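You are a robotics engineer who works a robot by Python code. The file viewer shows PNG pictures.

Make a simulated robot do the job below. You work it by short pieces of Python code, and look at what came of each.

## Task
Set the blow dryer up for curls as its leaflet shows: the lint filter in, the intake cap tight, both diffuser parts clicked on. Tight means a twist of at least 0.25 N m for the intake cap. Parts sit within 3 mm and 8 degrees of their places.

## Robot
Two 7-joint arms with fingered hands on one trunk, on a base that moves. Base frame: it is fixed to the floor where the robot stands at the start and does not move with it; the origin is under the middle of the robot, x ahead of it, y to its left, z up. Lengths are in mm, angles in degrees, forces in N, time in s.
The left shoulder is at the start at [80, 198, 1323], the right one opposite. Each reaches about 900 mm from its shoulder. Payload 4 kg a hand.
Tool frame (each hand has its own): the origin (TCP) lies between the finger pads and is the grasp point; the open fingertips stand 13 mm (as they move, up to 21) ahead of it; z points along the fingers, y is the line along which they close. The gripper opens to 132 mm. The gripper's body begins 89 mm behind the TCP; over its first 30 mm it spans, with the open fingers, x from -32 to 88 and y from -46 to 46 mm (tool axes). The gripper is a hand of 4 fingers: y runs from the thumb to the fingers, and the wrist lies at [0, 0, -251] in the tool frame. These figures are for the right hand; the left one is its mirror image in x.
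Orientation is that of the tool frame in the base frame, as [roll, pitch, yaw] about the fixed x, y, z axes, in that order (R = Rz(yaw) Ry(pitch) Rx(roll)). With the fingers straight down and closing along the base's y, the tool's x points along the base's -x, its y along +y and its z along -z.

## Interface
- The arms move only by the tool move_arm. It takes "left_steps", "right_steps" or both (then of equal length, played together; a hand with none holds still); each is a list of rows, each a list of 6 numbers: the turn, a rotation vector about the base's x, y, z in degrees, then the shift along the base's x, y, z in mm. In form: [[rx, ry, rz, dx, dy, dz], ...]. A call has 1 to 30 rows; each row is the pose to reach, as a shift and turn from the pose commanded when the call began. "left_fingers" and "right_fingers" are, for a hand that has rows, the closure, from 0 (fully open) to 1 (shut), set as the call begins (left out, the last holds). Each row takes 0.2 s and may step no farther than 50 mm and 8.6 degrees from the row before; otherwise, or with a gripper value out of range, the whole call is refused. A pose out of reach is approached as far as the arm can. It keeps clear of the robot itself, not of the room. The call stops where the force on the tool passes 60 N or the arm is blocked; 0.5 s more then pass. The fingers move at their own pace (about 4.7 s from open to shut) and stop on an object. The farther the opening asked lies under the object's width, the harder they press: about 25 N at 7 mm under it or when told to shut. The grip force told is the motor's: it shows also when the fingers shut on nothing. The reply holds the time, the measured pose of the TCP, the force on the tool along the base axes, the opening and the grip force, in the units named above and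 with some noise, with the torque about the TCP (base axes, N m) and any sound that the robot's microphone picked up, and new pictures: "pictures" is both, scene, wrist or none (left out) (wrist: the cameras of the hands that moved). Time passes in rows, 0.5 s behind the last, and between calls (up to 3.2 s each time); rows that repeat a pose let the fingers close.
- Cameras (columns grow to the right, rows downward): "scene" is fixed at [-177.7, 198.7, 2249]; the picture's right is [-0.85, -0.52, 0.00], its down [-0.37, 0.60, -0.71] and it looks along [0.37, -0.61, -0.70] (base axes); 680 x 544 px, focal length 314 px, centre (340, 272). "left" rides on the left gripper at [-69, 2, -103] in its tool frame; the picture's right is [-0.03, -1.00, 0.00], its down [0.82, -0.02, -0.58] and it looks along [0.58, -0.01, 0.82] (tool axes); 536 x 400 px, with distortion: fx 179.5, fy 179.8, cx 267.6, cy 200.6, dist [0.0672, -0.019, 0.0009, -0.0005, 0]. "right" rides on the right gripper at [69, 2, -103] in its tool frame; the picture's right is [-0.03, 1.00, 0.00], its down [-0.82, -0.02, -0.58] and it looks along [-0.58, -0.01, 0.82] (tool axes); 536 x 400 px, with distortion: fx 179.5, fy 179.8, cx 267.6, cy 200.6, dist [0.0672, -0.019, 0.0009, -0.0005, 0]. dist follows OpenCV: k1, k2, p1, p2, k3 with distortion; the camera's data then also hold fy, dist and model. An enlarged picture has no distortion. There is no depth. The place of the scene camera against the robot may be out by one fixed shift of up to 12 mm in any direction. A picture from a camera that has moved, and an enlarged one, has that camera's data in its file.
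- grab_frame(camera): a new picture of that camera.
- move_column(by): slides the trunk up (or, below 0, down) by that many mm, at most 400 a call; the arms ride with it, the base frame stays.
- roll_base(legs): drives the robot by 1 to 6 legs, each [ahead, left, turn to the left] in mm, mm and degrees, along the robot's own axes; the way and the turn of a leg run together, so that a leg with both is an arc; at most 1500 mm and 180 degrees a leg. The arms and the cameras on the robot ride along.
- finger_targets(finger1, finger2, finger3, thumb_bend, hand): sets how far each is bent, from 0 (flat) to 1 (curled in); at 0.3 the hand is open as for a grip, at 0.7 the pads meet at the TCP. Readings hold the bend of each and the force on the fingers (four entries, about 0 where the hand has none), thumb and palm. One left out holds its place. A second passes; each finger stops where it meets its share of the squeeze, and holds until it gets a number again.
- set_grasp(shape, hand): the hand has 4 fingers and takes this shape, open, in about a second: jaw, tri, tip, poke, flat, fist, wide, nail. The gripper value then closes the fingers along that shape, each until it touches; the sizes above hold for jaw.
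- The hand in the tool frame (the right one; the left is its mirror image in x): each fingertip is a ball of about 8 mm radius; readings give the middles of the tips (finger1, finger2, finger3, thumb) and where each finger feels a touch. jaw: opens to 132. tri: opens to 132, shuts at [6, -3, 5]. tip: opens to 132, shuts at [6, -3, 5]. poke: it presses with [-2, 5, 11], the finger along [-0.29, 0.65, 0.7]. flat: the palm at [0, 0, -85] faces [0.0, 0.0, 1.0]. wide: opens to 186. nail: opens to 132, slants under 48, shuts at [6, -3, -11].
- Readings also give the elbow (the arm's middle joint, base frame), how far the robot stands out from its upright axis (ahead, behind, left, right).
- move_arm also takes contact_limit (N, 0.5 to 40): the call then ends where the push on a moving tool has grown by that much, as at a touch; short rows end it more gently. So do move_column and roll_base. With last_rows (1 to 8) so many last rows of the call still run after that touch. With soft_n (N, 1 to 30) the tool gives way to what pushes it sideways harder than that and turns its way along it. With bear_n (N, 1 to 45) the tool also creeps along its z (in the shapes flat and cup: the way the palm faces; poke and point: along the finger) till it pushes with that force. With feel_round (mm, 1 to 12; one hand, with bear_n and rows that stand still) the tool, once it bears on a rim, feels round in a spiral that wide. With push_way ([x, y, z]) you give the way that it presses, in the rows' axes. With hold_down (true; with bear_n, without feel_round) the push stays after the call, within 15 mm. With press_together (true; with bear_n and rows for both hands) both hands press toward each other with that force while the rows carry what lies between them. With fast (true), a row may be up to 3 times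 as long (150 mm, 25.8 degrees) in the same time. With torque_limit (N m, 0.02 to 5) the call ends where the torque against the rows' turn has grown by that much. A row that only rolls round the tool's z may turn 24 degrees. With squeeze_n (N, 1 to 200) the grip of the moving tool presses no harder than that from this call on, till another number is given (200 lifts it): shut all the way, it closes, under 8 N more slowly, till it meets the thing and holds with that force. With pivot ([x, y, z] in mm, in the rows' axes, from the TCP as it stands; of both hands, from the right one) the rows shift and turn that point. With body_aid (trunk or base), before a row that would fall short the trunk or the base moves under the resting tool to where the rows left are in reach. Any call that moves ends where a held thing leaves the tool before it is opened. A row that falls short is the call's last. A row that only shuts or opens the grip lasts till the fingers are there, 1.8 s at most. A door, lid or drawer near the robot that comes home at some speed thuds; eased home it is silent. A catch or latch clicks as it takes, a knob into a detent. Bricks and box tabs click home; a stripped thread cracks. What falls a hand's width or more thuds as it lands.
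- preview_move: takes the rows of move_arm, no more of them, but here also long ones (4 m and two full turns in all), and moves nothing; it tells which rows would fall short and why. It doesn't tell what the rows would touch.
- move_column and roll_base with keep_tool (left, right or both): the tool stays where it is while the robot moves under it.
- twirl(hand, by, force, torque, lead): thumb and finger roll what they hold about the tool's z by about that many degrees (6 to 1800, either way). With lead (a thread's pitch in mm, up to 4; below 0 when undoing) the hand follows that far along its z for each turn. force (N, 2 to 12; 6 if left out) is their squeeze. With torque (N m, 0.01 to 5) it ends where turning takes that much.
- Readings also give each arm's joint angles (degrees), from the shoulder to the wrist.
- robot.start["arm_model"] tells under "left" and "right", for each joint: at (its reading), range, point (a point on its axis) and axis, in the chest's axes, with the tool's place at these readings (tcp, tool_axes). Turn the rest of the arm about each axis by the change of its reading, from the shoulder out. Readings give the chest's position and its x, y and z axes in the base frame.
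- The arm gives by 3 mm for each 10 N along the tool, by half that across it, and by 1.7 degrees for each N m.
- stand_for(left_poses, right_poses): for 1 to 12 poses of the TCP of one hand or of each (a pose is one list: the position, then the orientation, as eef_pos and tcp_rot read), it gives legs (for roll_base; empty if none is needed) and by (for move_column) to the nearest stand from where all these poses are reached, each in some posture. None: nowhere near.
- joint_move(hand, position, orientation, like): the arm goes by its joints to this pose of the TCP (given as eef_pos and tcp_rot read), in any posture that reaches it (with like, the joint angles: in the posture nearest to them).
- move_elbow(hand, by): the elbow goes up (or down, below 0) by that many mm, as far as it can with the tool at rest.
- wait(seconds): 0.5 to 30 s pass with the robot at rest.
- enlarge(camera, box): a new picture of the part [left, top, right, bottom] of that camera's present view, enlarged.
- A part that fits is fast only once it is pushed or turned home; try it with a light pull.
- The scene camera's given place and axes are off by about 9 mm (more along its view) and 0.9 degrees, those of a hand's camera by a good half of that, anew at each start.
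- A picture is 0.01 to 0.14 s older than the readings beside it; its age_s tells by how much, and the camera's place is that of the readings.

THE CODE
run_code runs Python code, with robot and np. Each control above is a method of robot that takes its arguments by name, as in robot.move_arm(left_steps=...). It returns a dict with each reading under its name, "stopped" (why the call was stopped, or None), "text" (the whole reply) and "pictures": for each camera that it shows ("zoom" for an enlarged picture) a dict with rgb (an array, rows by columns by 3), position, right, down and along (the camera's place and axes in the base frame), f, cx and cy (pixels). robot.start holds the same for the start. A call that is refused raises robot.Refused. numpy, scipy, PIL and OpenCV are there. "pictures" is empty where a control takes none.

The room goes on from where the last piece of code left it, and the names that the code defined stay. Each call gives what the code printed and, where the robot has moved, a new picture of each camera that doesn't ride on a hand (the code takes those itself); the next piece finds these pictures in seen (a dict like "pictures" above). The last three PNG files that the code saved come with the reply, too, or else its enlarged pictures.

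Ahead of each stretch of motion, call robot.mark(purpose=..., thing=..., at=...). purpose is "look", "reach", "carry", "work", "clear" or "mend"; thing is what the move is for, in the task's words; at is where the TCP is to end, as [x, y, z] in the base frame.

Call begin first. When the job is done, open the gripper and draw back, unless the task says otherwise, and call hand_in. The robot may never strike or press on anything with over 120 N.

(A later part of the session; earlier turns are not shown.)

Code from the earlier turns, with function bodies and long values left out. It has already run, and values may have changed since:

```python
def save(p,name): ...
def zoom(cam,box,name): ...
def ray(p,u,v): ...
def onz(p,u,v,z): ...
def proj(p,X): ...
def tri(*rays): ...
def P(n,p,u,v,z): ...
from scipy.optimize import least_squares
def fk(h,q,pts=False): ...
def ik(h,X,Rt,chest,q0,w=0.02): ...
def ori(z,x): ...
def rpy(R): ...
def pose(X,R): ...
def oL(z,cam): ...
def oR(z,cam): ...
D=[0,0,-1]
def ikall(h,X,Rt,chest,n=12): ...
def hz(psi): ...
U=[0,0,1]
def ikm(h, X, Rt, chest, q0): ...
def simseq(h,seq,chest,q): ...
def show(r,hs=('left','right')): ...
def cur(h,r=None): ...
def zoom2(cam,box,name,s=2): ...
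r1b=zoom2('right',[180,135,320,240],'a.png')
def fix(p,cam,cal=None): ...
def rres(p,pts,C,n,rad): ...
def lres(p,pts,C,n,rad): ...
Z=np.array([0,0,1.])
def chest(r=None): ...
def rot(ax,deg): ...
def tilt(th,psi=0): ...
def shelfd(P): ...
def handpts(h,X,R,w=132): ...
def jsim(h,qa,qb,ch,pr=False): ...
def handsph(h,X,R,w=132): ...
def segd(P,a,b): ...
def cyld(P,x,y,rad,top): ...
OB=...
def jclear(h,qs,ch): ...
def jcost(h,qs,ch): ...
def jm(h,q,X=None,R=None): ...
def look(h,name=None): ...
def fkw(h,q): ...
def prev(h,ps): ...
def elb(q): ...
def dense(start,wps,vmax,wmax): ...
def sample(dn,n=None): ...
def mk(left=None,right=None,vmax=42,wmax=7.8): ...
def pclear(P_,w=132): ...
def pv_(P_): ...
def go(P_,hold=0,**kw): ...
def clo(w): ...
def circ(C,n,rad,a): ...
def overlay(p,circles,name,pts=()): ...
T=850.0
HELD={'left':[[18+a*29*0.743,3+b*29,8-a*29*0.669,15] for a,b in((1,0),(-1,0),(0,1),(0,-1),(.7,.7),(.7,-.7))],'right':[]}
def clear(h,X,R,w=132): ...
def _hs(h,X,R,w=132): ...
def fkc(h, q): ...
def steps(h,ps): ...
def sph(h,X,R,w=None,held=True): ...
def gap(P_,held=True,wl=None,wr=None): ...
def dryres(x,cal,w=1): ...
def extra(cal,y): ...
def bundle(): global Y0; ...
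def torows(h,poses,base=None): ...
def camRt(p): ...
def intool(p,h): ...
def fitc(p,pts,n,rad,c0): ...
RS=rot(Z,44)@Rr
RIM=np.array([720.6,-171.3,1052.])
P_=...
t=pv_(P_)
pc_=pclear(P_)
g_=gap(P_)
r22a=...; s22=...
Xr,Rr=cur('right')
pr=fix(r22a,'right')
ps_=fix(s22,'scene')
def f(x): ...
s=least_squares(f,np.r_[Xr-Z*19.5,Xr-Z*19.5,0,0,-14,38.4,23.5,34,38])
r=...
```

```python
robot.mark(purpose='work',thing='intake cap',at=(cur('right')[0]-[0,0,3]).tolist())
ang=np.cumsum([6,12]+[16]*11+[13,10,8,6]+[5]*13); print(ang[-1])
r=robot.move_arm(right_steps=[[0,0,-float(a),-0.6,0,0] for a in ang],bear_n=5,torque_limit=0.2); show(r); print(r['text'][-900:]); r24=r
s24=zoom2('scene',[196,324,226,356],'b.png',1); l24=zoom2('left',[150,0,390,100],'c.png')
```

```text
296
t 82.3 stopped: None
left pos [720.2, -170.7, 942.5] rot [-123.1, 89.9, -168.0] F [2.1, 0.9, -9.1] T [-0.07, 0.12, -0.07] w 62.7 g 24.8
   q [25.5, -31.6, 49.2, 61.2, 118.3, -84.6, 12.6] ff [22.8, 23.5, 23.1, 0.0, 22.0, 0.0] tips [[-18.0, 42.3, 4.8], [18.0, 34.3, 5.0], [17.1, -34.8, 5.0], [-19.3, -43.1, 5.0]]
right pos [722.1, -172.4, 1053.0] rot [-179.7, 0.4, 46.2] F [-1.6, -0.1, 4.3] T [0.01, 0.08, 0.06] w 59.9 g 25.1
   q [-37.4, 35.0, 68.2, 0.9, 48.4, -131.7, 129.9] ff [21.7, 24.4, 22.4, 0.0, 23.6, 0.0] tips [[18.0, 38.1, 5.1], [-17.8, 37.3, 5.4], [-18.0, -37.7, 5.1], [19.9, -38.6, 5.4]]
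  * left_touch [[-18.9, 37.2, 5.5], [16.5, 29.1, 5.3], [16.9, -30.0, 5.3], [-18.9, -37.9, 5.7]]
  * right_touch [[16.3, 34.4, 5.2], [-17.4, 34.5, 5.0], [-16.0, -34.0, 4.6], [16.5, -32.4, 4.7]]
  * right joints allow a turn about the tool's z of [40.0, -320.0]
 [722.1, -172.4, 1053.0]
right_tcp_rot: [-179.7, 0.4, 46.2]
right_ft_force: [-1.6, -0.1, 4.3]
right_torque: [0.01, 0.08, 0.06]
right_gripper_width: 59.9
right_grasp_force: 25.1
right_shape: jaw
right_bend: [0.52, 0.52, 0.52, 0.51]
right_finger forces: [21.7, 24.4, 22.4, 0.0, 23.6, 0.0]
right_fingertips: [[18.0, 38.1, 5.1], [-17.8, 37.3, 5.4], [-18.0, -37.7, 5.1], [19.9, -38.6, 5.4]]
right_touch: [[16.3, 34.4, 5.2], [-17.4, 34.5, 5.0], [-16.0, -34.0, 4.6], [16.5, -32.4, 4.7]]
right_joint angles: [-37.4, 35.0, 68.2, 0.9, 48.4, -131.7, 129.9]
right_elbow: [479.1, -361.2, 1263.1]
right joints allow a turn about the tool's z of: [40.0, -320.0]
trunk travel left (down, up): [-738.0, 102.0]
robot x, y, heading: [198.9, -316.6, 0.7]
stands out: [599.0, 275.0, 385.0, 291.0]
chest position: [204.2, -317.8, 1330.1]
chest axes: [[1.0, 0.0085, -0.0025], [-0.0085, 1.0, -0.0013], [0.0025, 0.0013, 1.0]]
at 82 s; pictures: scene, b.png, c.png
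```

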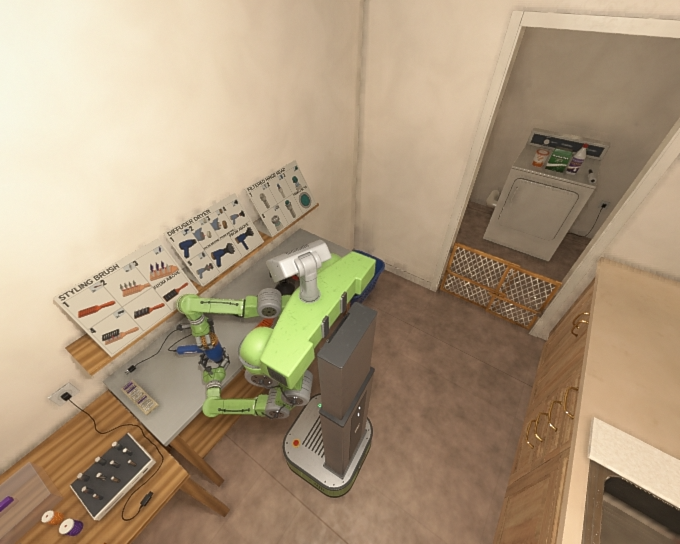

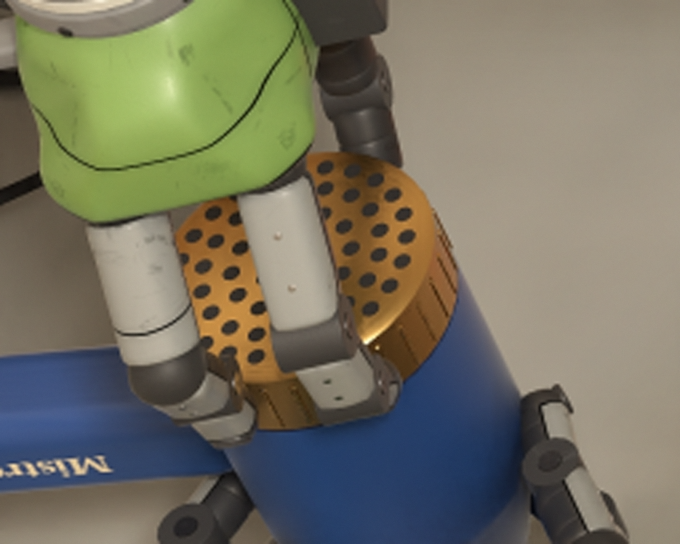

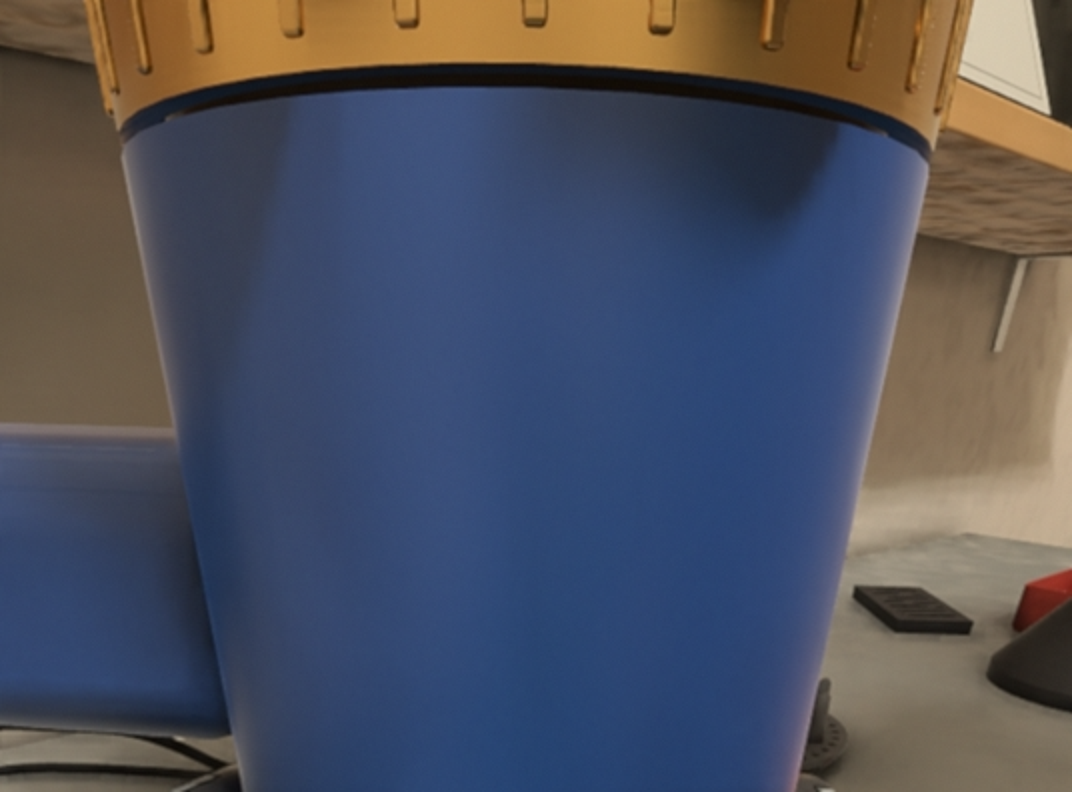

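```python
ang=np.cumsum([4]*9)
r=robot.move_arm(right_steps=[[0,0,-float(a),0,0,0] for a in ang],bear_n=5,torque_limit=0.22); show(r); r25=r
l25=zoom2('left',[150,0,390,100],'c.png')
```

```text
t 84.6 stopped: None
left pos [720.2, -170.7, 942.3] rot [-127.2, 89.9, -172.3] F [0.8, -0.5, -9.5] T [-0.04, 0.15, -0.02] w 62.7 g 24.9
   q [25.4, -31.6, 49.2, 61.1, 118.3, -84.6, 12.6] ff [22.9, 23.5, 23.1, 0.1, 22.0, 0.0] tips [[-18.0, 42.3, 4.8], [18.0, 34.3, 5.0], [17.1, -34.8, 5.0], [-19.3, -43.1, 5.0]]
right pos [722.6, -172.6, 1051.5] rot [-179.8, 0.5, 10.2] F [-1.7, -0.1, 4.6] T [-0.06, 0.07, 0.04] w 59.9 g 24.8
   q [-37.3, 34.8, 68.3, 0.9, 48.4, -131.5, 165.6] ff [21.8, 24.6, 22.4, 0.1, 23.3, 0.0] tips [[18.0, 38.1, 5.1], [-17.8, 37.3, 5.4], [-18.0, -37.7, 5.1], [19.9, -38.6, 5.4]]
  * left_touch [[-17.6, 37.2, 4.7], [17.3, 29.4, 5.1], [18.2, -29.3, 4.7], [-19.0, -37.8, 4.5]]
  * right_touch [[15.6, 34.0, 4.9], [-17.4, 33.3, 4.8], [-15.9, -34.2, 5.3], [16.9, -33.8, 4.3]]
  * right joints allow a turn about the tool's z of [0.0, -360.0]
at 85 s; pictures: scene, c.png
```

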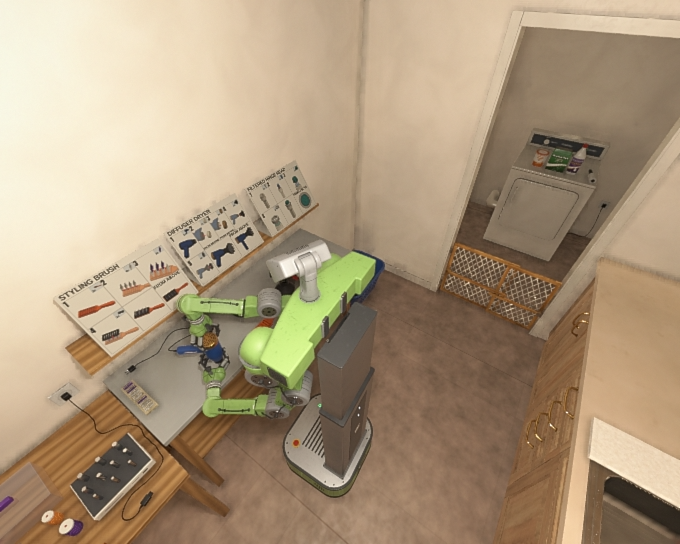

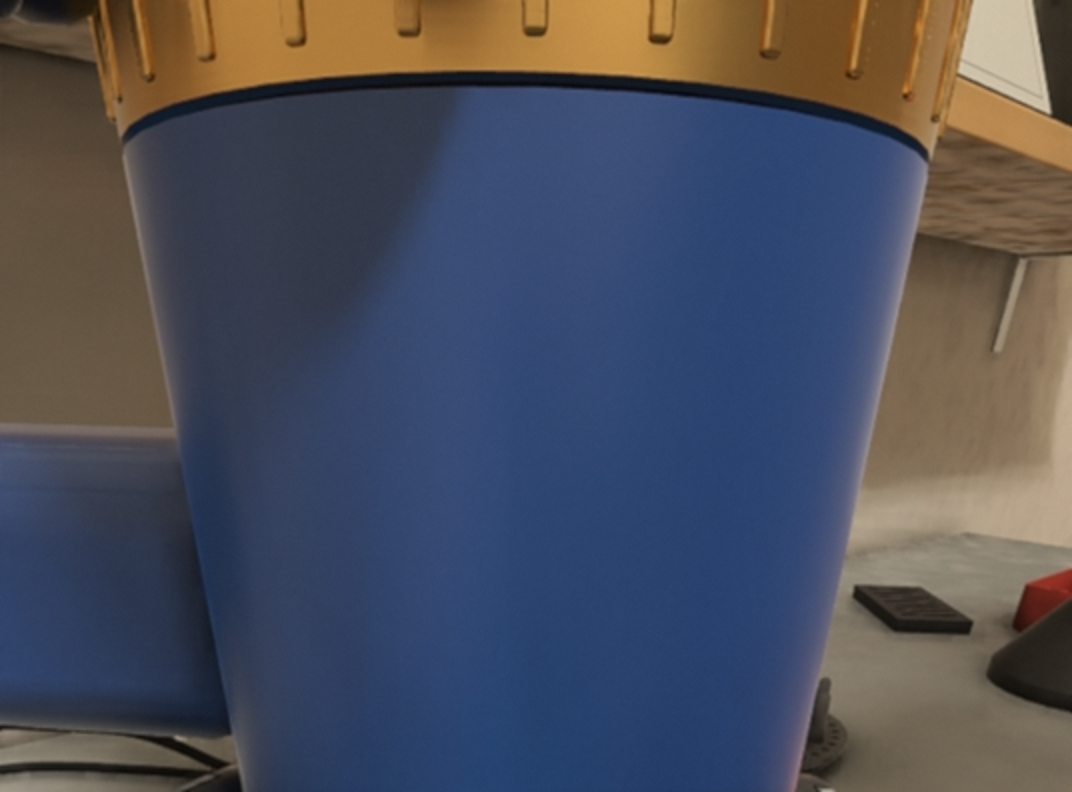

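```python
rows=[[0,0,0,0,0,0.4],[0,0,0,-0.4,0,1.0],[0,0,0,-0.6,0,1.5]]+[[0,0,float(a),-0.6,0,1.5] for a in (12,34,57,80,95,100)]
r=show(robot.move_arm(right_steps=rows,right_fingers=clo(78)),('right',))
l26=zoom2('left',[150,0,390,100],'b.png')
r=show(robot.move_arm(right_steps=[[0]*6],right_fingers=clo(48)),('right',))
ang=np.cumsum([3]*30)
r=robot.move_arm(right_steps=[[0,0,-float(a),0,0,0] for a in ang],bear_n=4,torque_limit=0.25); show(r); r27=r
l27=zoom2('left',[150,0,390,100],'c.png')
```

```text
t 87.7 stopped: None
right pos [720.5, -172.0, 1051.1] rot [-179.8, 0.4, 110.0] F [0.7, 0.2, -0.1] T [0.0, 0.01, 0.02] w 77.4 g 0.0
   q [-37.8, 32.8, 57.2, 22.6, 59.9, -148.2, 78.4] ff [0.0, 0.0, 0.1, 0.0, 0.0, 0.0] tips [[19.0, 46.7, 5.3], [-18.6, 47.5, 4.8], [-18.0, -46.6, 5.3], [19.8, -46.9, 5.0]]
  * left_touch [[-17.9, 36.3, 5.7], [16.7, 29.0, 5.3], [17.2, -30.3, 5.0], [-19.5, -37.8, 4.6]]
  * right joints allow a turn about the tool's z of [100.0, -260.0]
t 89.0 stopped: None
right pos [720.7, -172.1, 1050.7] rot [-179.8, 0.3, 109.8] F [1.4, 0.5, -0.9] T [-0.01, -0.02, 0.02] w 59.6 g 25.2
   q [-37.8, 32.7, 57.2, 22.6, 59.8, -148.1, 78.5] ff [22.4, 21.3, 20.3, 0.0, 20.1, 0.0] tips [[18.3, 38.0, 4.4], [-18.0, 38.5, 5.2], [-17.7, -38.3, 4.9], [20.2, -38.2, 5.4]]
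  * left_mean force [-0.28, -0.2, -4.27]
  * left_touch [[-17.8, 36.8, 4.6], [17.1, 29.0, 4.9], [16.1, -29.8, 5.1], [-18.5, -38.3, 5.3]]
  * right_mean force [0.75, 0.4, -0.05]
  * right_touch [[16.8, 33.6, 4.5], [-16.5, 34.2, 4.8], [-17.5, -32.5, 4.6], [16.9, -34.0, 5.1]]
  * right joints allow a turn about the tool's z of [100.0, -260.0]
t 90.9 stopped: stopped in row 6 (right hand): the torque grew by the amount asked; the commanded pose is now the measured one
left pos [719.5, -171.2, 941.6] rot [-85.8, 89.7, -131.2] F [0.1, 1.0, -6.6] T [-0.05, 0.03, -0.07] w 62.7 g 24.7
   q [25.6, -32.3, 51.0, 60.4, 118.4, -85.4, 13.5] ff [22.8, 23.2, 23.0, 0.0, 22.3, 0.0] tips [[-18.0, 42.3, 4.8], [18.0, 34.4, 4.6], [17.1, -34.8, 5.0], [-19.3, -43.1, 5.0]]
right pos [720.9, -172.7, 1048.9] rot [-179.8, 0.3, 96.5] F [0.7, 0.4, 1.6] T [-0.07, 0.08, 0.05] w 59.6 g 24.9
   q [-37.7, 32.8, 59.3, 19.0, 57.4, -144.8, 89.3] ff [22.9, 21.1, 21.1, 0.0, 20.6, 0.0] tips [[18.3, 38.0, 4.4], [-18.0, 38.5, 5.2], [-17.7, -38.3, 4.9], [20.0, -38.0, 4.1]]
  * left_touch [[-17.7, 36.5, 4.7], [16.3, 28.3, 4.5], [16.6, -30.1, 5.1], [-18.6, -37.9, 4.9]]
  * right_touch [[17.1, 33.8, 5.8], [-15.6, 33.2, 5.2], [-16.8, -34.1, 5.1], [17.3, -34.5, 4.2]]
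  * right joints allow a turn about the tool's z of [90.0, -270.0]
  * stopped in row 6 (right hand) the torque grew by the amount asked; the commanded pose is now the measured one
at 91 s; pictures: scene, b.png, c.png
```

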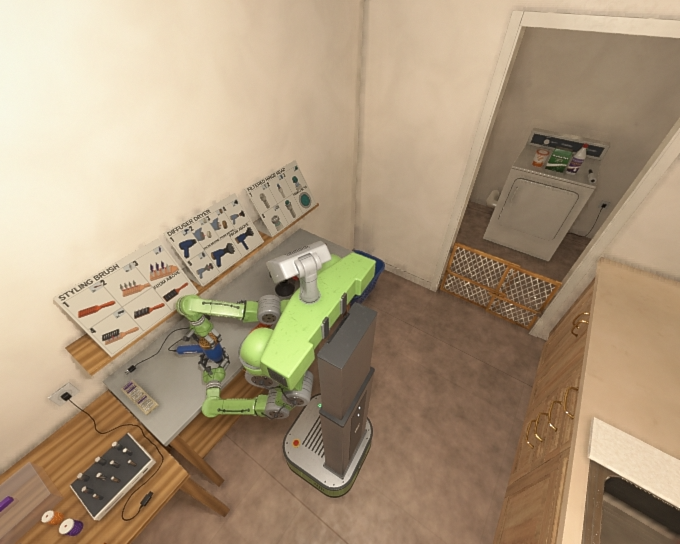

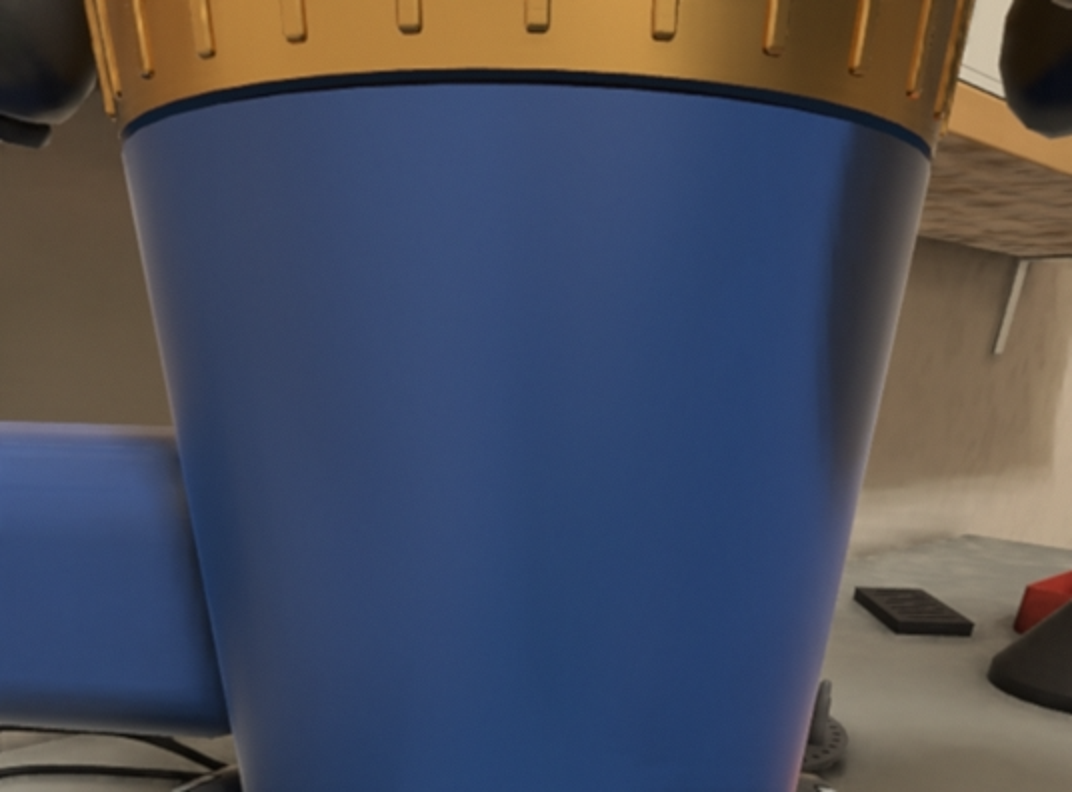

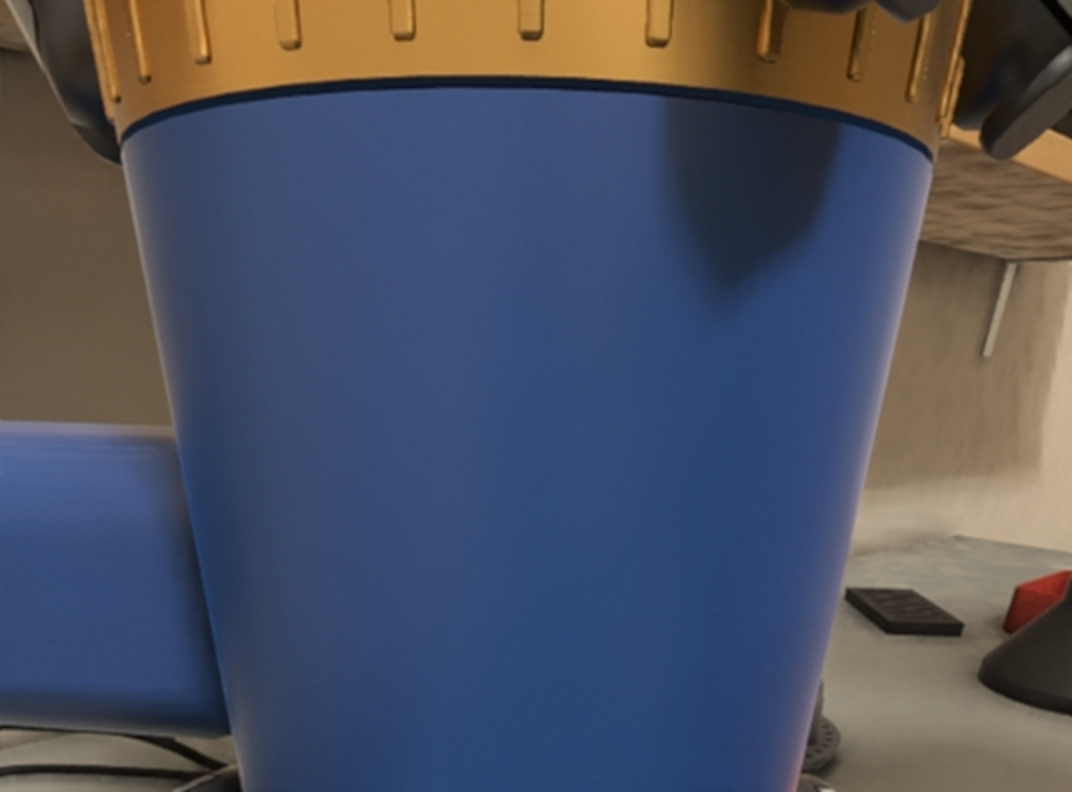

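```python
r=robot.move_arm(right_steps=[[0,0,-a,0,0,0] for a in (0.7,1.4,2.0,2.0,2.0)],torque_limit=0.5); show(r); r28=r
l28=zoom2('left',[150,0,390,100],'c.png')
```

```text
t 92.8 stopped: None
left pos [719.8, -170.6, 942.1] rot [22.4, 90.0, -22.9] F [1.3, 0.2, -5.2] T [-0.07, 0.04, -0.29] w 62.3 g 24.9
   q [25.6, -32.2, 50.8, 60.4, 118.5, -85.2, 13.0] ff [22.9, 22.8, 22.6, 0.1, 22.4, 0.1] tips [[-18.0, 42.3, 4.8], [18.0, 34.4, 4.6], [17.1, -34.8, 5.0], [-19.3, -43.1, 5.0]]
right pos [720.8, -173.0, 1048.9] rot [-180.0, 0.3, 95.2] F [0.2, -0.9, -0.2] T [-0.06, 0.06, 0.32] w 59.6 g 25.3
   q [-37.7, 32.6, 59.6, 18.8, 57.2, -144.5, 90.3] ff [23.1, 20.4, 21.5, 0.0, 20.0, 0.0] tips [[18.3, 38.0, 4.4], [-18.0, 38.5, 5.2], [-17.7, -38.3, 4.9], [19.3, -37.8, 4.3]]
  * left_mean force [0.26, 0.09, -4.47]
  * left_touch [[-17.6, 37.2, 4.5], [16.6, 28.9, 5.4], [16.7, -29.7, 4.6], [-19.0, -38.8, 4.9]]
  * right_mean force [-0.37, -0.56, -0.01]
  * right_touch [[17.5, 33.9, 4.5], [-16.6, 33.3, 5.1], [-16.5, -33.9, 4.3], [17.3, -33.7, 4.7]]
  * right joints allow a turn about the tool's z of [90.0, -280.0]
at 93 s; pictures: scene, c.png
```

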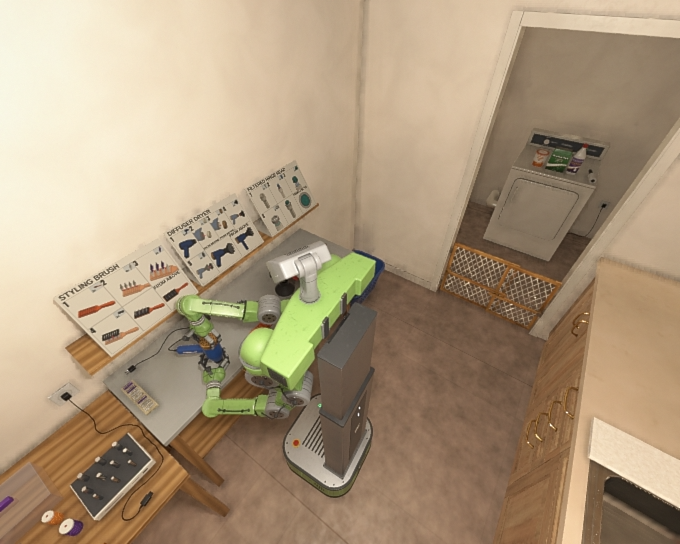

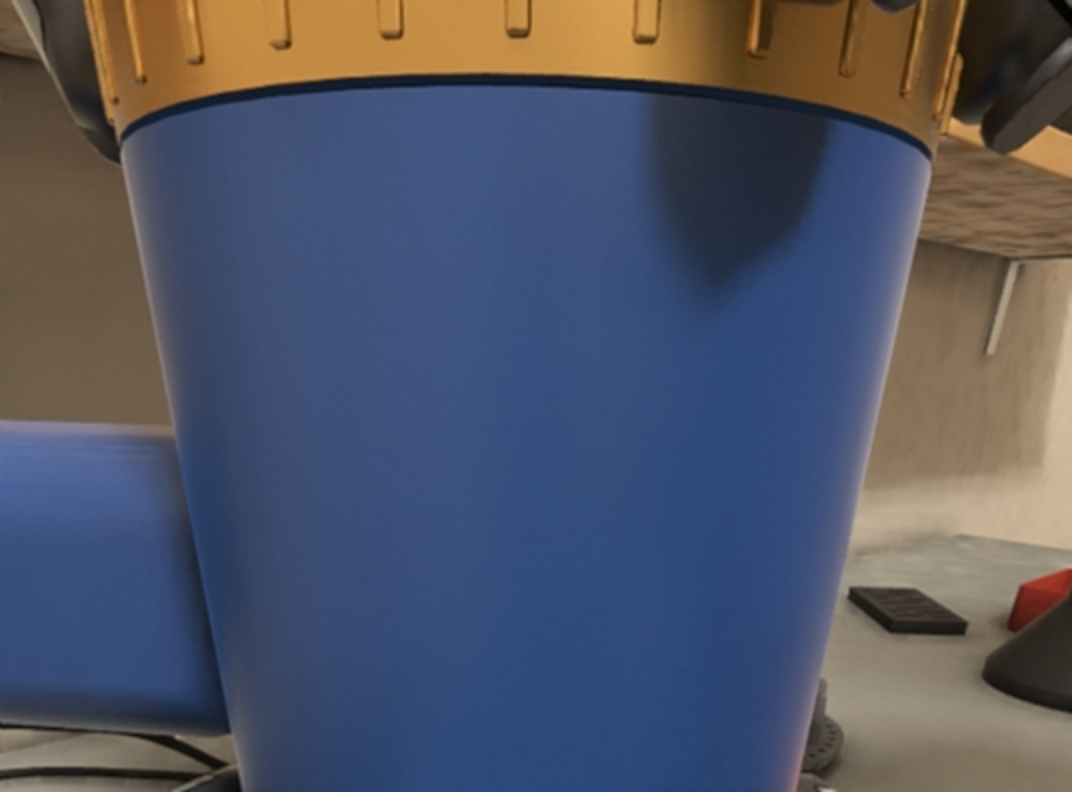

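```python
r=robot.move_arm(right_steps=[[0,0,-a,0,0,0] for a in (1.2,2.4,3.6)],torque_limit=0.2); show(r); r29=r
l29=zoom2('left',[150,0,390,100],'c.png')
```

```text
t 93.9 stopped: None
left pos [718.6, -170.9, 941.2] rot [-68.8, 89.8, -114.2] F [0.5, 0.9, -3.6] T [-0.06, 0.09, -0.35] w 62.3 g 25.4
   q [25.6, -32.1, 50.8, 60.3, 118.5, -85.3, 13.2] ff [23.5, 22.9, 22.8, 0.0, 22.2, 0.0] tips [[-18.0, 42.3, 4.8], [18.0, 34.4, 4.6], [17.1, -34.8, 5.0], [-19.3, -43.1, 5.0]]
right pos [721.2, -171.2, 1049.3] rot [-179.7, 0.3, 91.9] F [-0.6, -0.8, 0.3] T [-0.04, 0.11, 0.34] w 59.6 g 25.3
   q [-37.7, 32.9, 59.9, 17.7, 56.6, -143.7, 93.1] ff [22.9, 20.6, 22.2, 0.0, 21.1, 0.0] tips [[18.3, 38.0, 4.4], [-18.0, 38.5, 5.2], [-17.7, -38.3, 4.9], [18.7, -38.6, 5.9]]
  * left_touch [[-17.8, 37.0, 4.7], [16.7, 29.3, 4.4], [17.6, -30.4, 5.1], [-19.5, -38.3, 5.1]]
  * right_touch [[17.0, 34.2, 4.7], [-16.1, 33.6, 5.0], [-17.5, -33.4, 5.8], [17.3, -34.6, 4.9]]
  * right joints allow a turn about the tool's z of [80.0, -280.0]
at 94 s; pictures: scene, c.png
```

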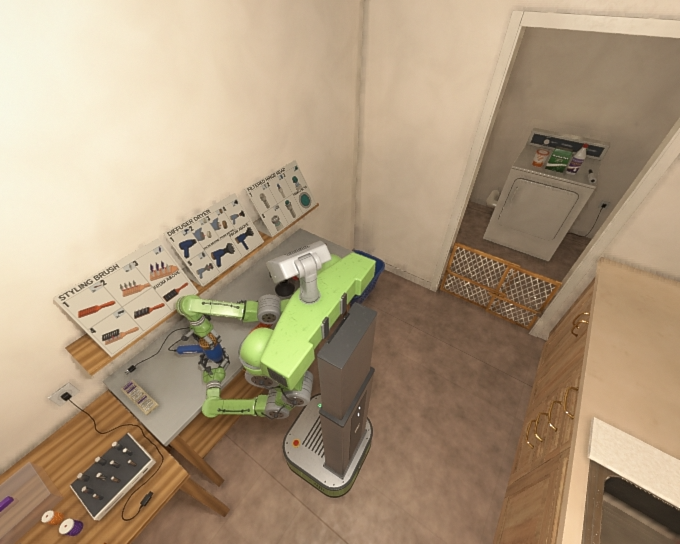

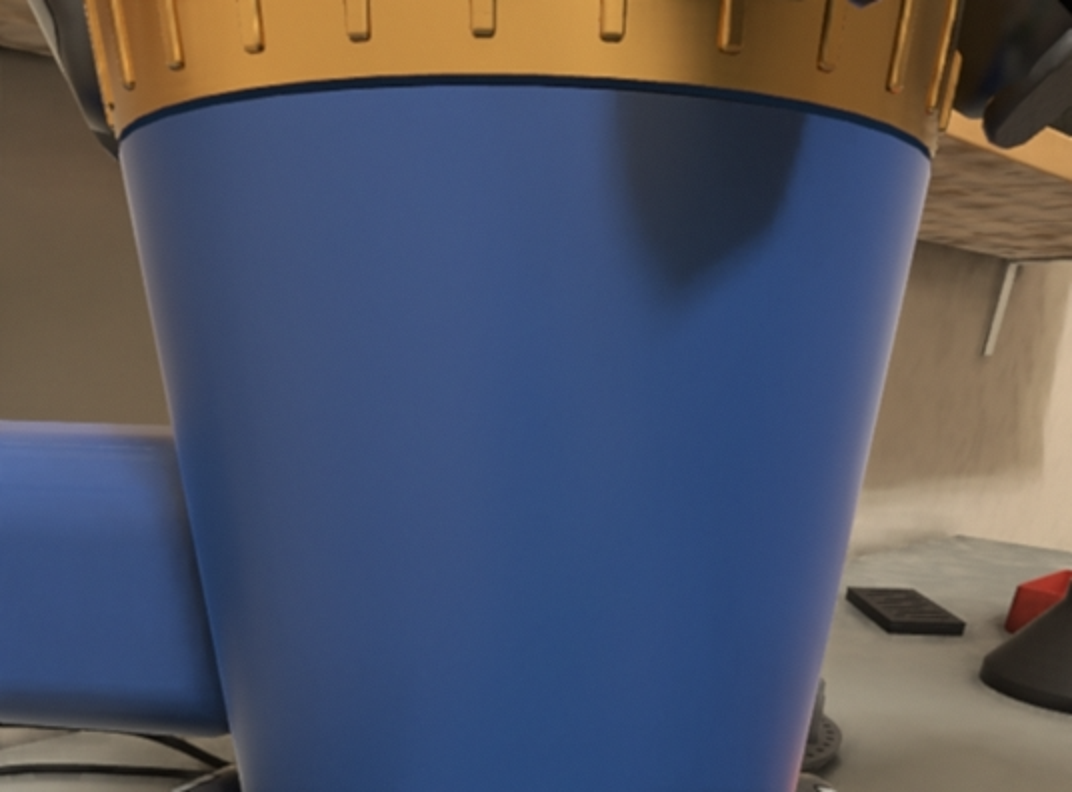

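```python
HELD['right']=[]; HELD['left']+=[[-104,28*np.cos(a),1.5+28*np.sin(a),13] for a in np.arange(0,6.28,.785)]
pc=fix(r1b,'right')
def f(x):
    cx,cy,rb,zt,ro,ri,zc_,hr=x
    return rres(pc,[(300,145),(400,88),(510,69),(620,90),(700,130)],np.array([cx,cy,T]),Z,rb)+rres(pc,[(209,335),(222,420),(827,370),(510,85),(800,480)],np.array([cx,cy,T+hr]),Z,rb)+\
    rres(pc,[(306,605),(340,680),(420,735),(495,748),(600,715),(656,630),(480,484)],np.array([cx,cy,zt]),Z,ro)+rres(pc,[(334,610),(490,724),(634,625),(480,501)],np.array([cx,cy,zt-1]),Z,ri)+rres(pc,[(400,403),(490,382),(590,412)],np.array([cx,cy,zc_]),Z,ro)
s=least_squares(f,[754,-729,58,926,26,22,898,6]);print('cone',s.x,np.std(s.fun)); CONE=s.x
Xr,Rr=cur('right'); RC=oR(D,hz(75)); GC=np.array([CONE[0],CONE[1],CONE[3]-12+5])
P_=mk(right=[(Xr+[0,0,30],Rr),([728,-290,1070],oR(D,hz(88))),([750,-650,985],oR(D,hz(77))),(GC+[0,0,42],RC)],vmax=45)
P_['right']=[(Xr,rot(Z,1)@Rr),(Xr+[0,0,1],rot(Z,1)@Rr),(Xr+[0,0,6],rot(Z,1)@Rr)]+P_['right']
t=pv_(P_); pc_=pclear(P_,76); print(pc_,gap(P_,wr=76),t)
if 'short' not in t:
    robot.mark(purpose='reach',thing='diffuser cone',at=GC.tolist())
    r=go(P_,right_fingers=clo(77)); r30=r; R12=look('right','b.png')
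    r30a=zoom2('right',[170,85,370,235],None); overlay(fix(r30a,'right'),[([CONE[0],CONE[1],CONE[3]],Z,CONE[4]),([CONE[0],CONE[1],T+CONE[7]],Z,CONE[2])],'a.png')
```

```text
cone [ 756.2 -729.    60.8  929.1   27.1   23.3  900.9    8.4] 0.21205187472772558
{'right': (18, {'cone': 28, 'tray': 69})} [2, 2, 2, 9, 12, 26, 61, 98, 137, 160, 190, 223, 260, 298, 338, 380, 412, 428] every row is in reach
t 98.8 stopped: None
right pos [756.5, -730.1, 963.1] rot [179.3, 0.0, 74.2] F [0.1, 0.4, -0.6] T [0.04, 0.02, -0.01] w 76.8 g 0.0
   q [25.1, 14.6, 61.3, 32.5, 52.5, -137.7, 43.5] ff [0.0, 0.1, 0.0, 0.0, 0.0, 0.1] tips [[17.8, 46.2, 3.8], [-18.3, 46.3, 4.9], [-18.5, -47.2, 4.1], [18.0, -47.3, 4.5]]
  * left_touch [[-17.8, 37.5, 5.0], [17.4, 28.5, 5.9], [17.8, -29.7, 5.0], [-18.5, -37.5, 5.0]]
  * right joints allow a turn about the tool's z of [140.0, -230.0]
at 99 s; pictures: scene, b.png, a.png
```

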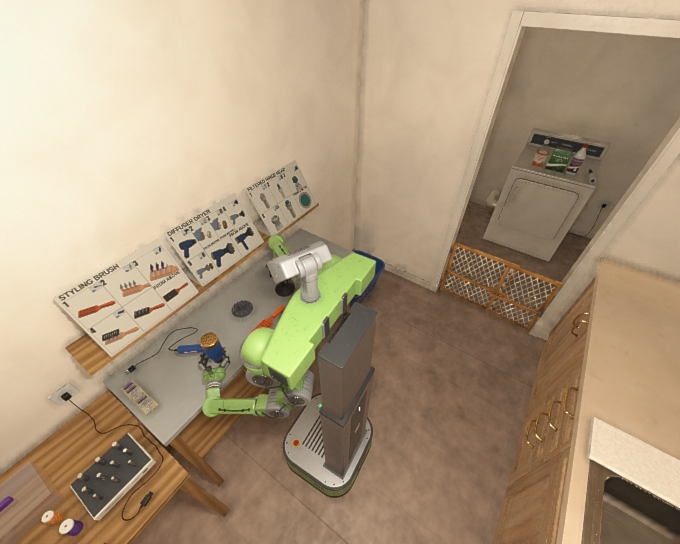

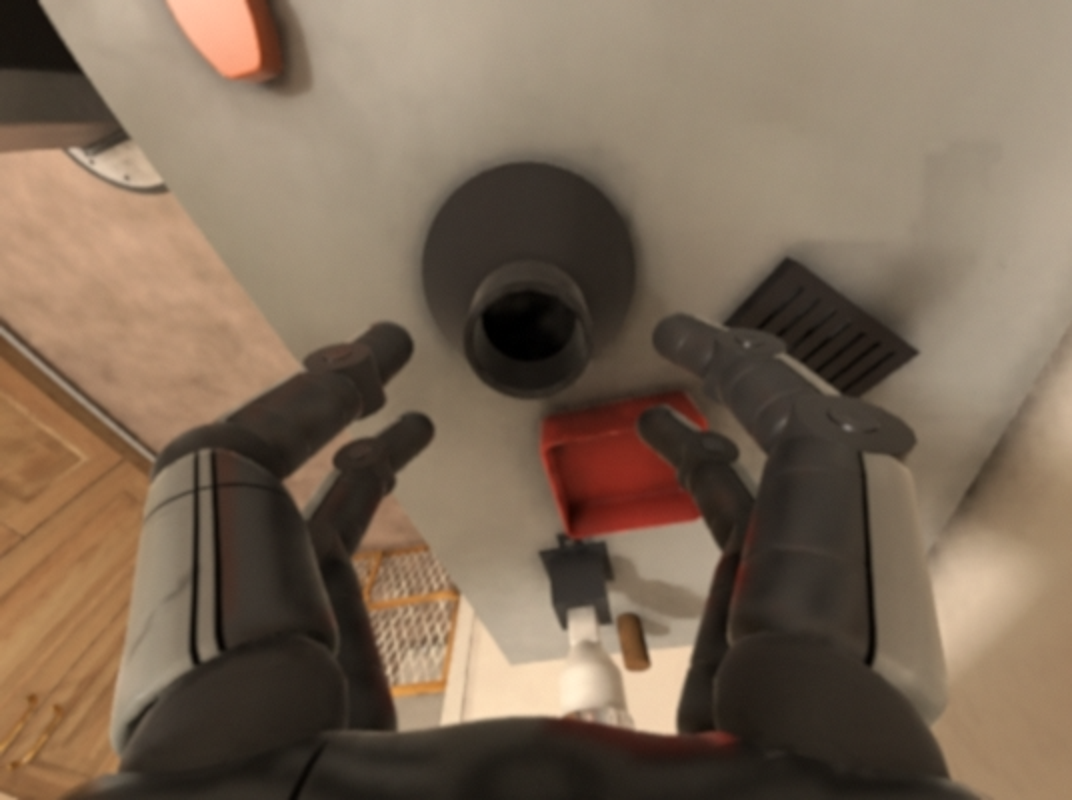

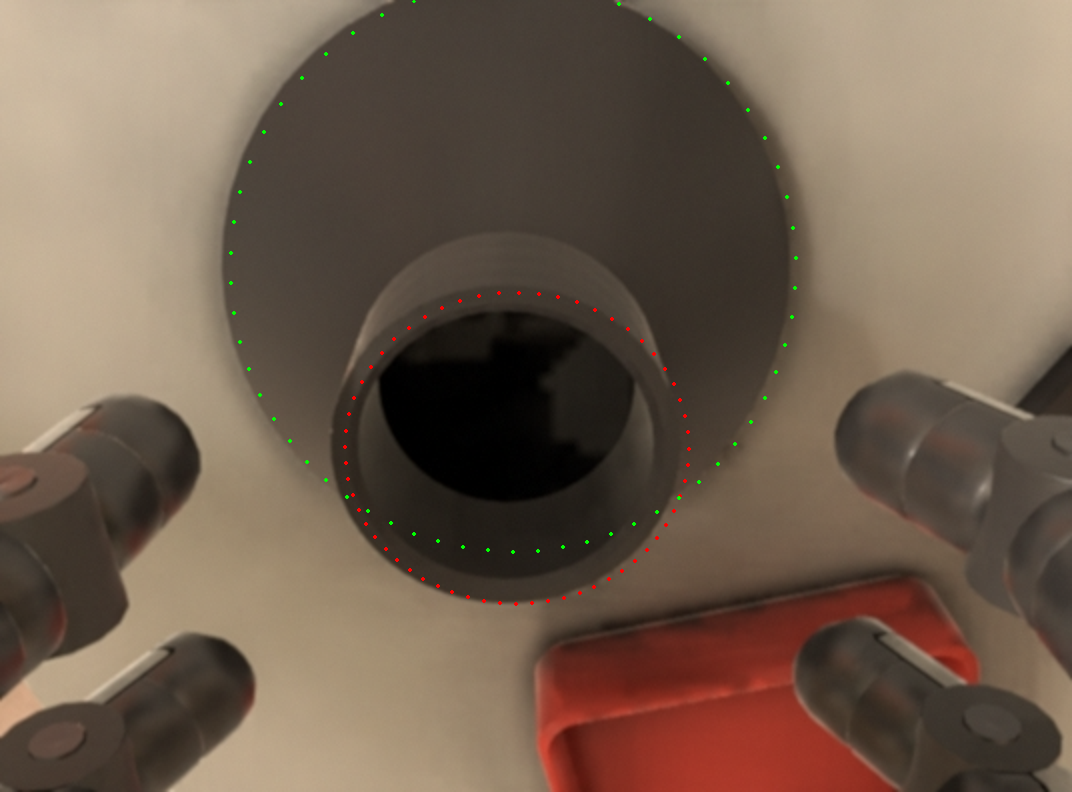

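```python
Xr,Rr=cur('right')
c=fitc(intool(r30a,'right'),[(331,445),(380,336),(506,287),(632,336),(681,445),(630,557),(506,604),(383,557)],Rr.T@-Z,27.3,[0,0,34]); Cc=Xr+Rr@c; print(c,Cc)
GC=np.array([Cc[0],Cc[1],922.])
r=go(mk(right=[(GC,RC)],vmax=16),right_fingers=clo(56))
r=show(robot.move_arm(right_steps=[[0]*6],right_fingers=clo(20),squeeze_n=10),('right',)); r31=r
R12=look('right','b.png')
```

```text
[ 1.7 -2.7 34.8] [ 754.7 -727.8  928.3]
t 100.3 stopped: None
right pos [754.9, -726.6, 922.0] rot [-179.7, -0.2, 74.7] F [0.0, -0.8, 0.1] T [-0.02, -0.02, 0.02] w 56.7 g 0.0
   q [24.7, 14.4, 55.3, 34.3, 48.0, -131.3, 38.9] ff [0.0, 0.0, 0.0, 0.1, 0.0, 0.0] tips [[17.7, 36.1, 4.5], [-18.0, 35.7, 4.8], [-17.8, -35.5, 5.5], [18.4, -36.7, 5.2]]
  * left_touch [[-18.1, 37.0, 5.3], [17.1, 29.0, 5.3], [16.2, -30.1, 5.0], [-18.0, -37.3, 4.9]]
  * right joints allow a turn about the tool's z of [140.0, -230.0]
t 101.6 stopped: None
right pos [754.7, -727.0, 922.3] rot [-179.7, -0.1, 74.7] F [0.0, -0.2, -0.9] T [-0.01, 0.01, 0.0] w 37.8 g 7.6
   q [24.7, 14.4, 55.3, 34.3, 48.0, -131.3, 38.9] ff [5.9, 7.5, 7.4, 0.0, 5.5, 0.0] tips [[18.2, 26.5, 5.6], [-17.9, 27.0, 4.7], [-18.1, -28.0, 4.8], [17.7, -25.9, 5.3]]
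  * left_mean force [-0.14, -0.18, -4.58]
  * left_touch [[-17.1, 37.0, 5.0], [17.7, 28.7, 5.8], [16.7, -30.5, 5.0], [-18.6, -37.9, 4.6]]
  * right_mean force [-0.09, -0.01, 0.23]
  * right_touch [[14.1, 21.4, 4.8], [-16.0, 21.9, 5.0], [-16.0, -23.3, 5.4], [13.3, -21.7, 5.5]]
  * right joints allow a turn about the tool's z of [140.0, -230.0]
at 102 s; pictures: scene, b.png
```

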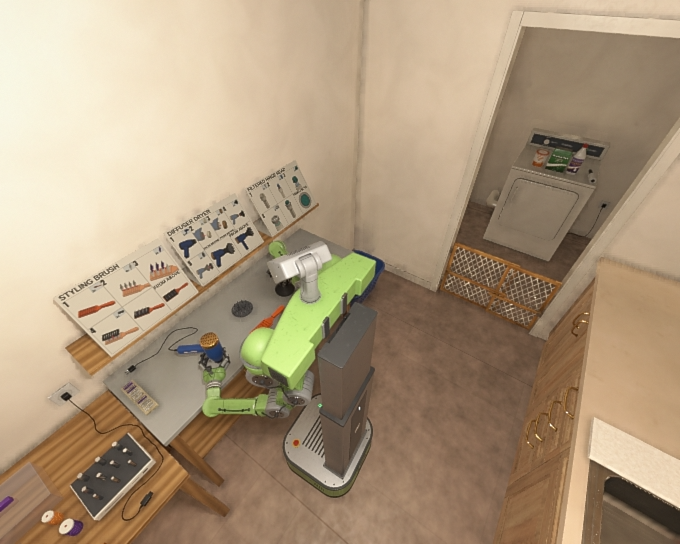

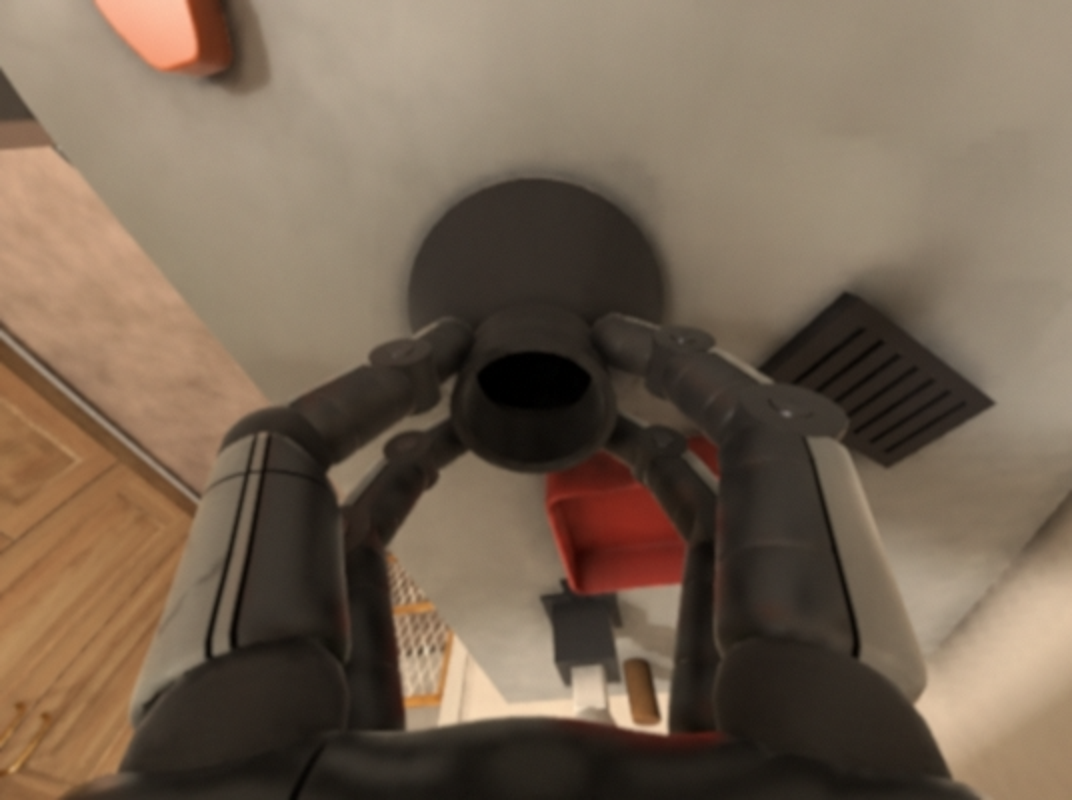

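```python
OB.pop('cone'); OB['brush']=lambda P:segd(P,[688,-400,835],[676,-610,835])-36
HELD['right']=[[48*np.cos(a),48*np.sin(a),60,13] for a in np.arange(0,6.28,.52)]
Xr,Rr=cur('right'); CX=np.array([770,-305,921.6])
P_=mk(right=[(Xr+[3,12,30],rot(Z,5)@Rr),([765,-520,968],rot(Z,55)@Rr),([770,-325,952],rot(Z,102)@Rr),(CX+[0,0,7],rot(Z,105)@Rr)],vmax=42)
P_['right']+=[(CX+[0,0,2.5],rot(Z,105)@Rr),(CX,rot(Z,105)@Rr)]
t=pv_(P_); pc_=pclear(P_); g_=gap(P_); print(pc_,g_,t)
if 'short' not in t and min(g_)>25 and pc_['right'][1].get('brush',99)>12:
    robot.mark(purpose='carry',thing='diffuser cone',at=CX.tolist())
    r=go(P_); r32=r; R12=look('right','b.png')
```

```text
{'right': (18, {'shelf': 69, 'plate': 3, 'tray': 15, 'table': -2, 'brush': 26})} [417, 397, 371, 344, 316, 288, 261, 234, 209, 188, 165, 134, 103, 70, 44, 36, 37, 37] every row is in reach
t 106.3 stopped: None
right pos [771.0, -306.4, 922.3] rot [-179.7, 0.0, 179.6] F [-0.2, -0.3, -1.1] T [0.01, 0.0, 0.0] w 37.5 g 9.5
   q [-23.0, 20.0, 45.4, 40.3, 49.2, -133.9, -16.7] ff [7.5, 9.5, 8.6, 0.0, 7.1, 0.1] tips [[18.2, 26.5, 5.6], [-17.9, 27.0, 4.7], [-17.7, -28.0, 4.3], [19.3, -26.3, 5.2]]
  * left_touch [[-18.2, 37.2, 5.6], [16.2, 28.5, 4.7], [16.7, -30.0, 4.8], [-17.9, -38.2, 5.1]]
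  * right_touch [[15.3, 21.2, 4.9], [-15.5, 21.7, 4.6], [-15.3, -22.8, 5.1], [14.7, -22.3, 5.2]]
  * right joints allow a turn about the tool's z of [200.0, -160.0]
at 106 s; pictures: scene, b.png
```

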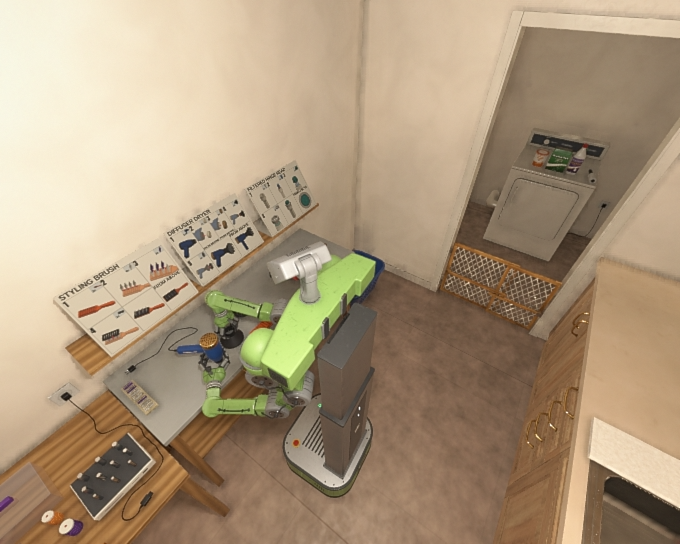

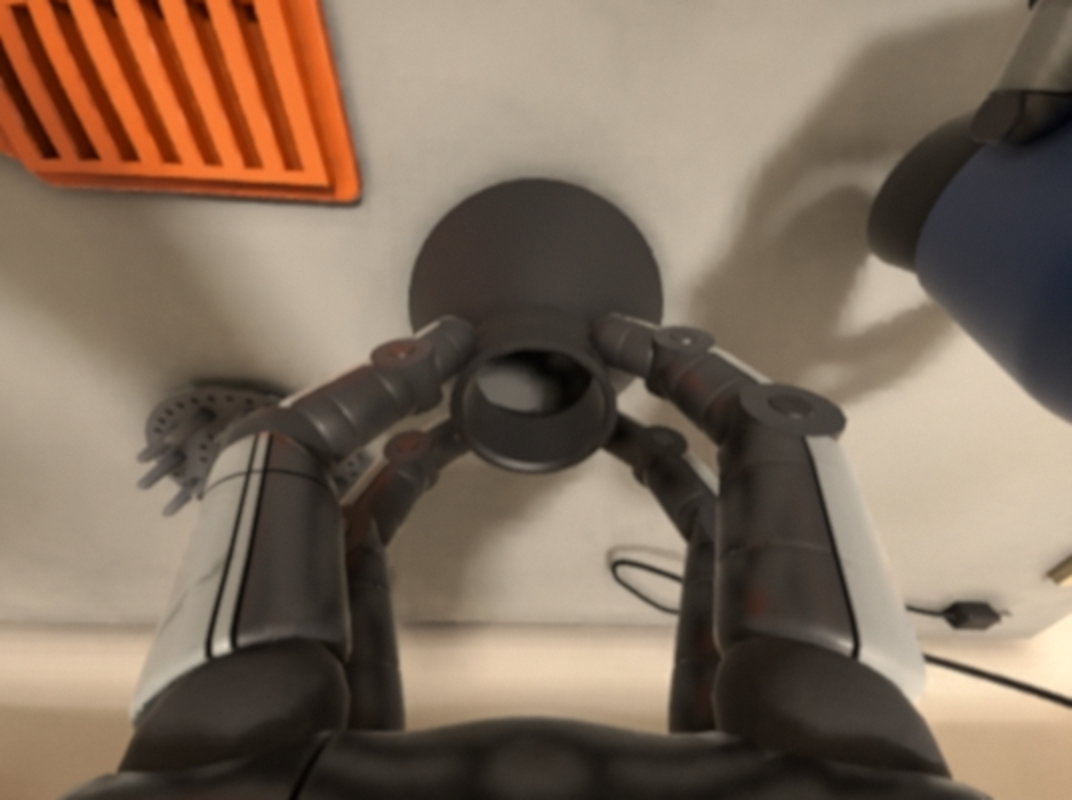

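```python
HELD['right']=[]
Xr,Rr=cur('right'); Xl,Rl=cur('left'); CO=Xr+Rr@np.array([-0.3,-0.4,0]); CO[2]=928.7; print(CO)
OB['cone']=lambda P:np.minimum(cyld(P,CO[0],CO[1],27,929),cyld(P,CO[0],CO[1],55,875))
RW=oL(hz(-45),U); XN=CO-RW@np.array([52.5,-0.3,1.5])
RV=oR(tilt(6),[-1,0,0])
pr_=[(Xr+[0,0,-.8],Rr),(Xr+[0,0,-.8],Rr),(Xr+[0,0,2],Rr)]+sample(dense((Xr+[0,0,2],Rr),[(Xr+[0,-3,34],Rr),([805,-450,998],RV)],40,7),7)
pl_=sample(dense((Xl,Rl),[(Xl+[4,-12,40],Rl),([748,-245,1003],RW),(XN+[0,0,9],RW)],30,7),13)
pr_+=[pr_[-1]]*3
P_={'left':pl_,'right':pr_}
t=pv_(P_); pc_=pclear(P_,100); g_=gap(P_,wr=100); print(pc_,g_,t,steps('left',pl_),steps('right',pr_))
if 'short' not in t and min(g_)>15 and pc_['left'][1]['cone']>3:
    robot.mark(purpose='carry',thing='blow dryer',at=(XN-[0,0,24]).tolist())
    r=go(P_,right_fingers=clo(100)); r33=r; R13=look('right','a.png'); L13=look('left','b.png'); s33=zoom2('scene',[208,305,250,350],'c.png',2)
```

```text
[ 771.3 -306.8  928.7]
{'left': (13, {'shelf': 53, 'table': 43, 'cone': 5}), 'right': (13, {'shelf': 54, 'table': 57, 'brush': 65, 'cone': 24})} [26, 28, 24, 13, 3, 14, 31, 50, 61, 58, 44, 33, 28] every row is in reach (np.float64(15.629158288154258), np.float64(0.14977614340814194)) (np.float64(34.30068760154224), np.float64(1.4786763020678007))
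at 106 s; pictures: scene
```

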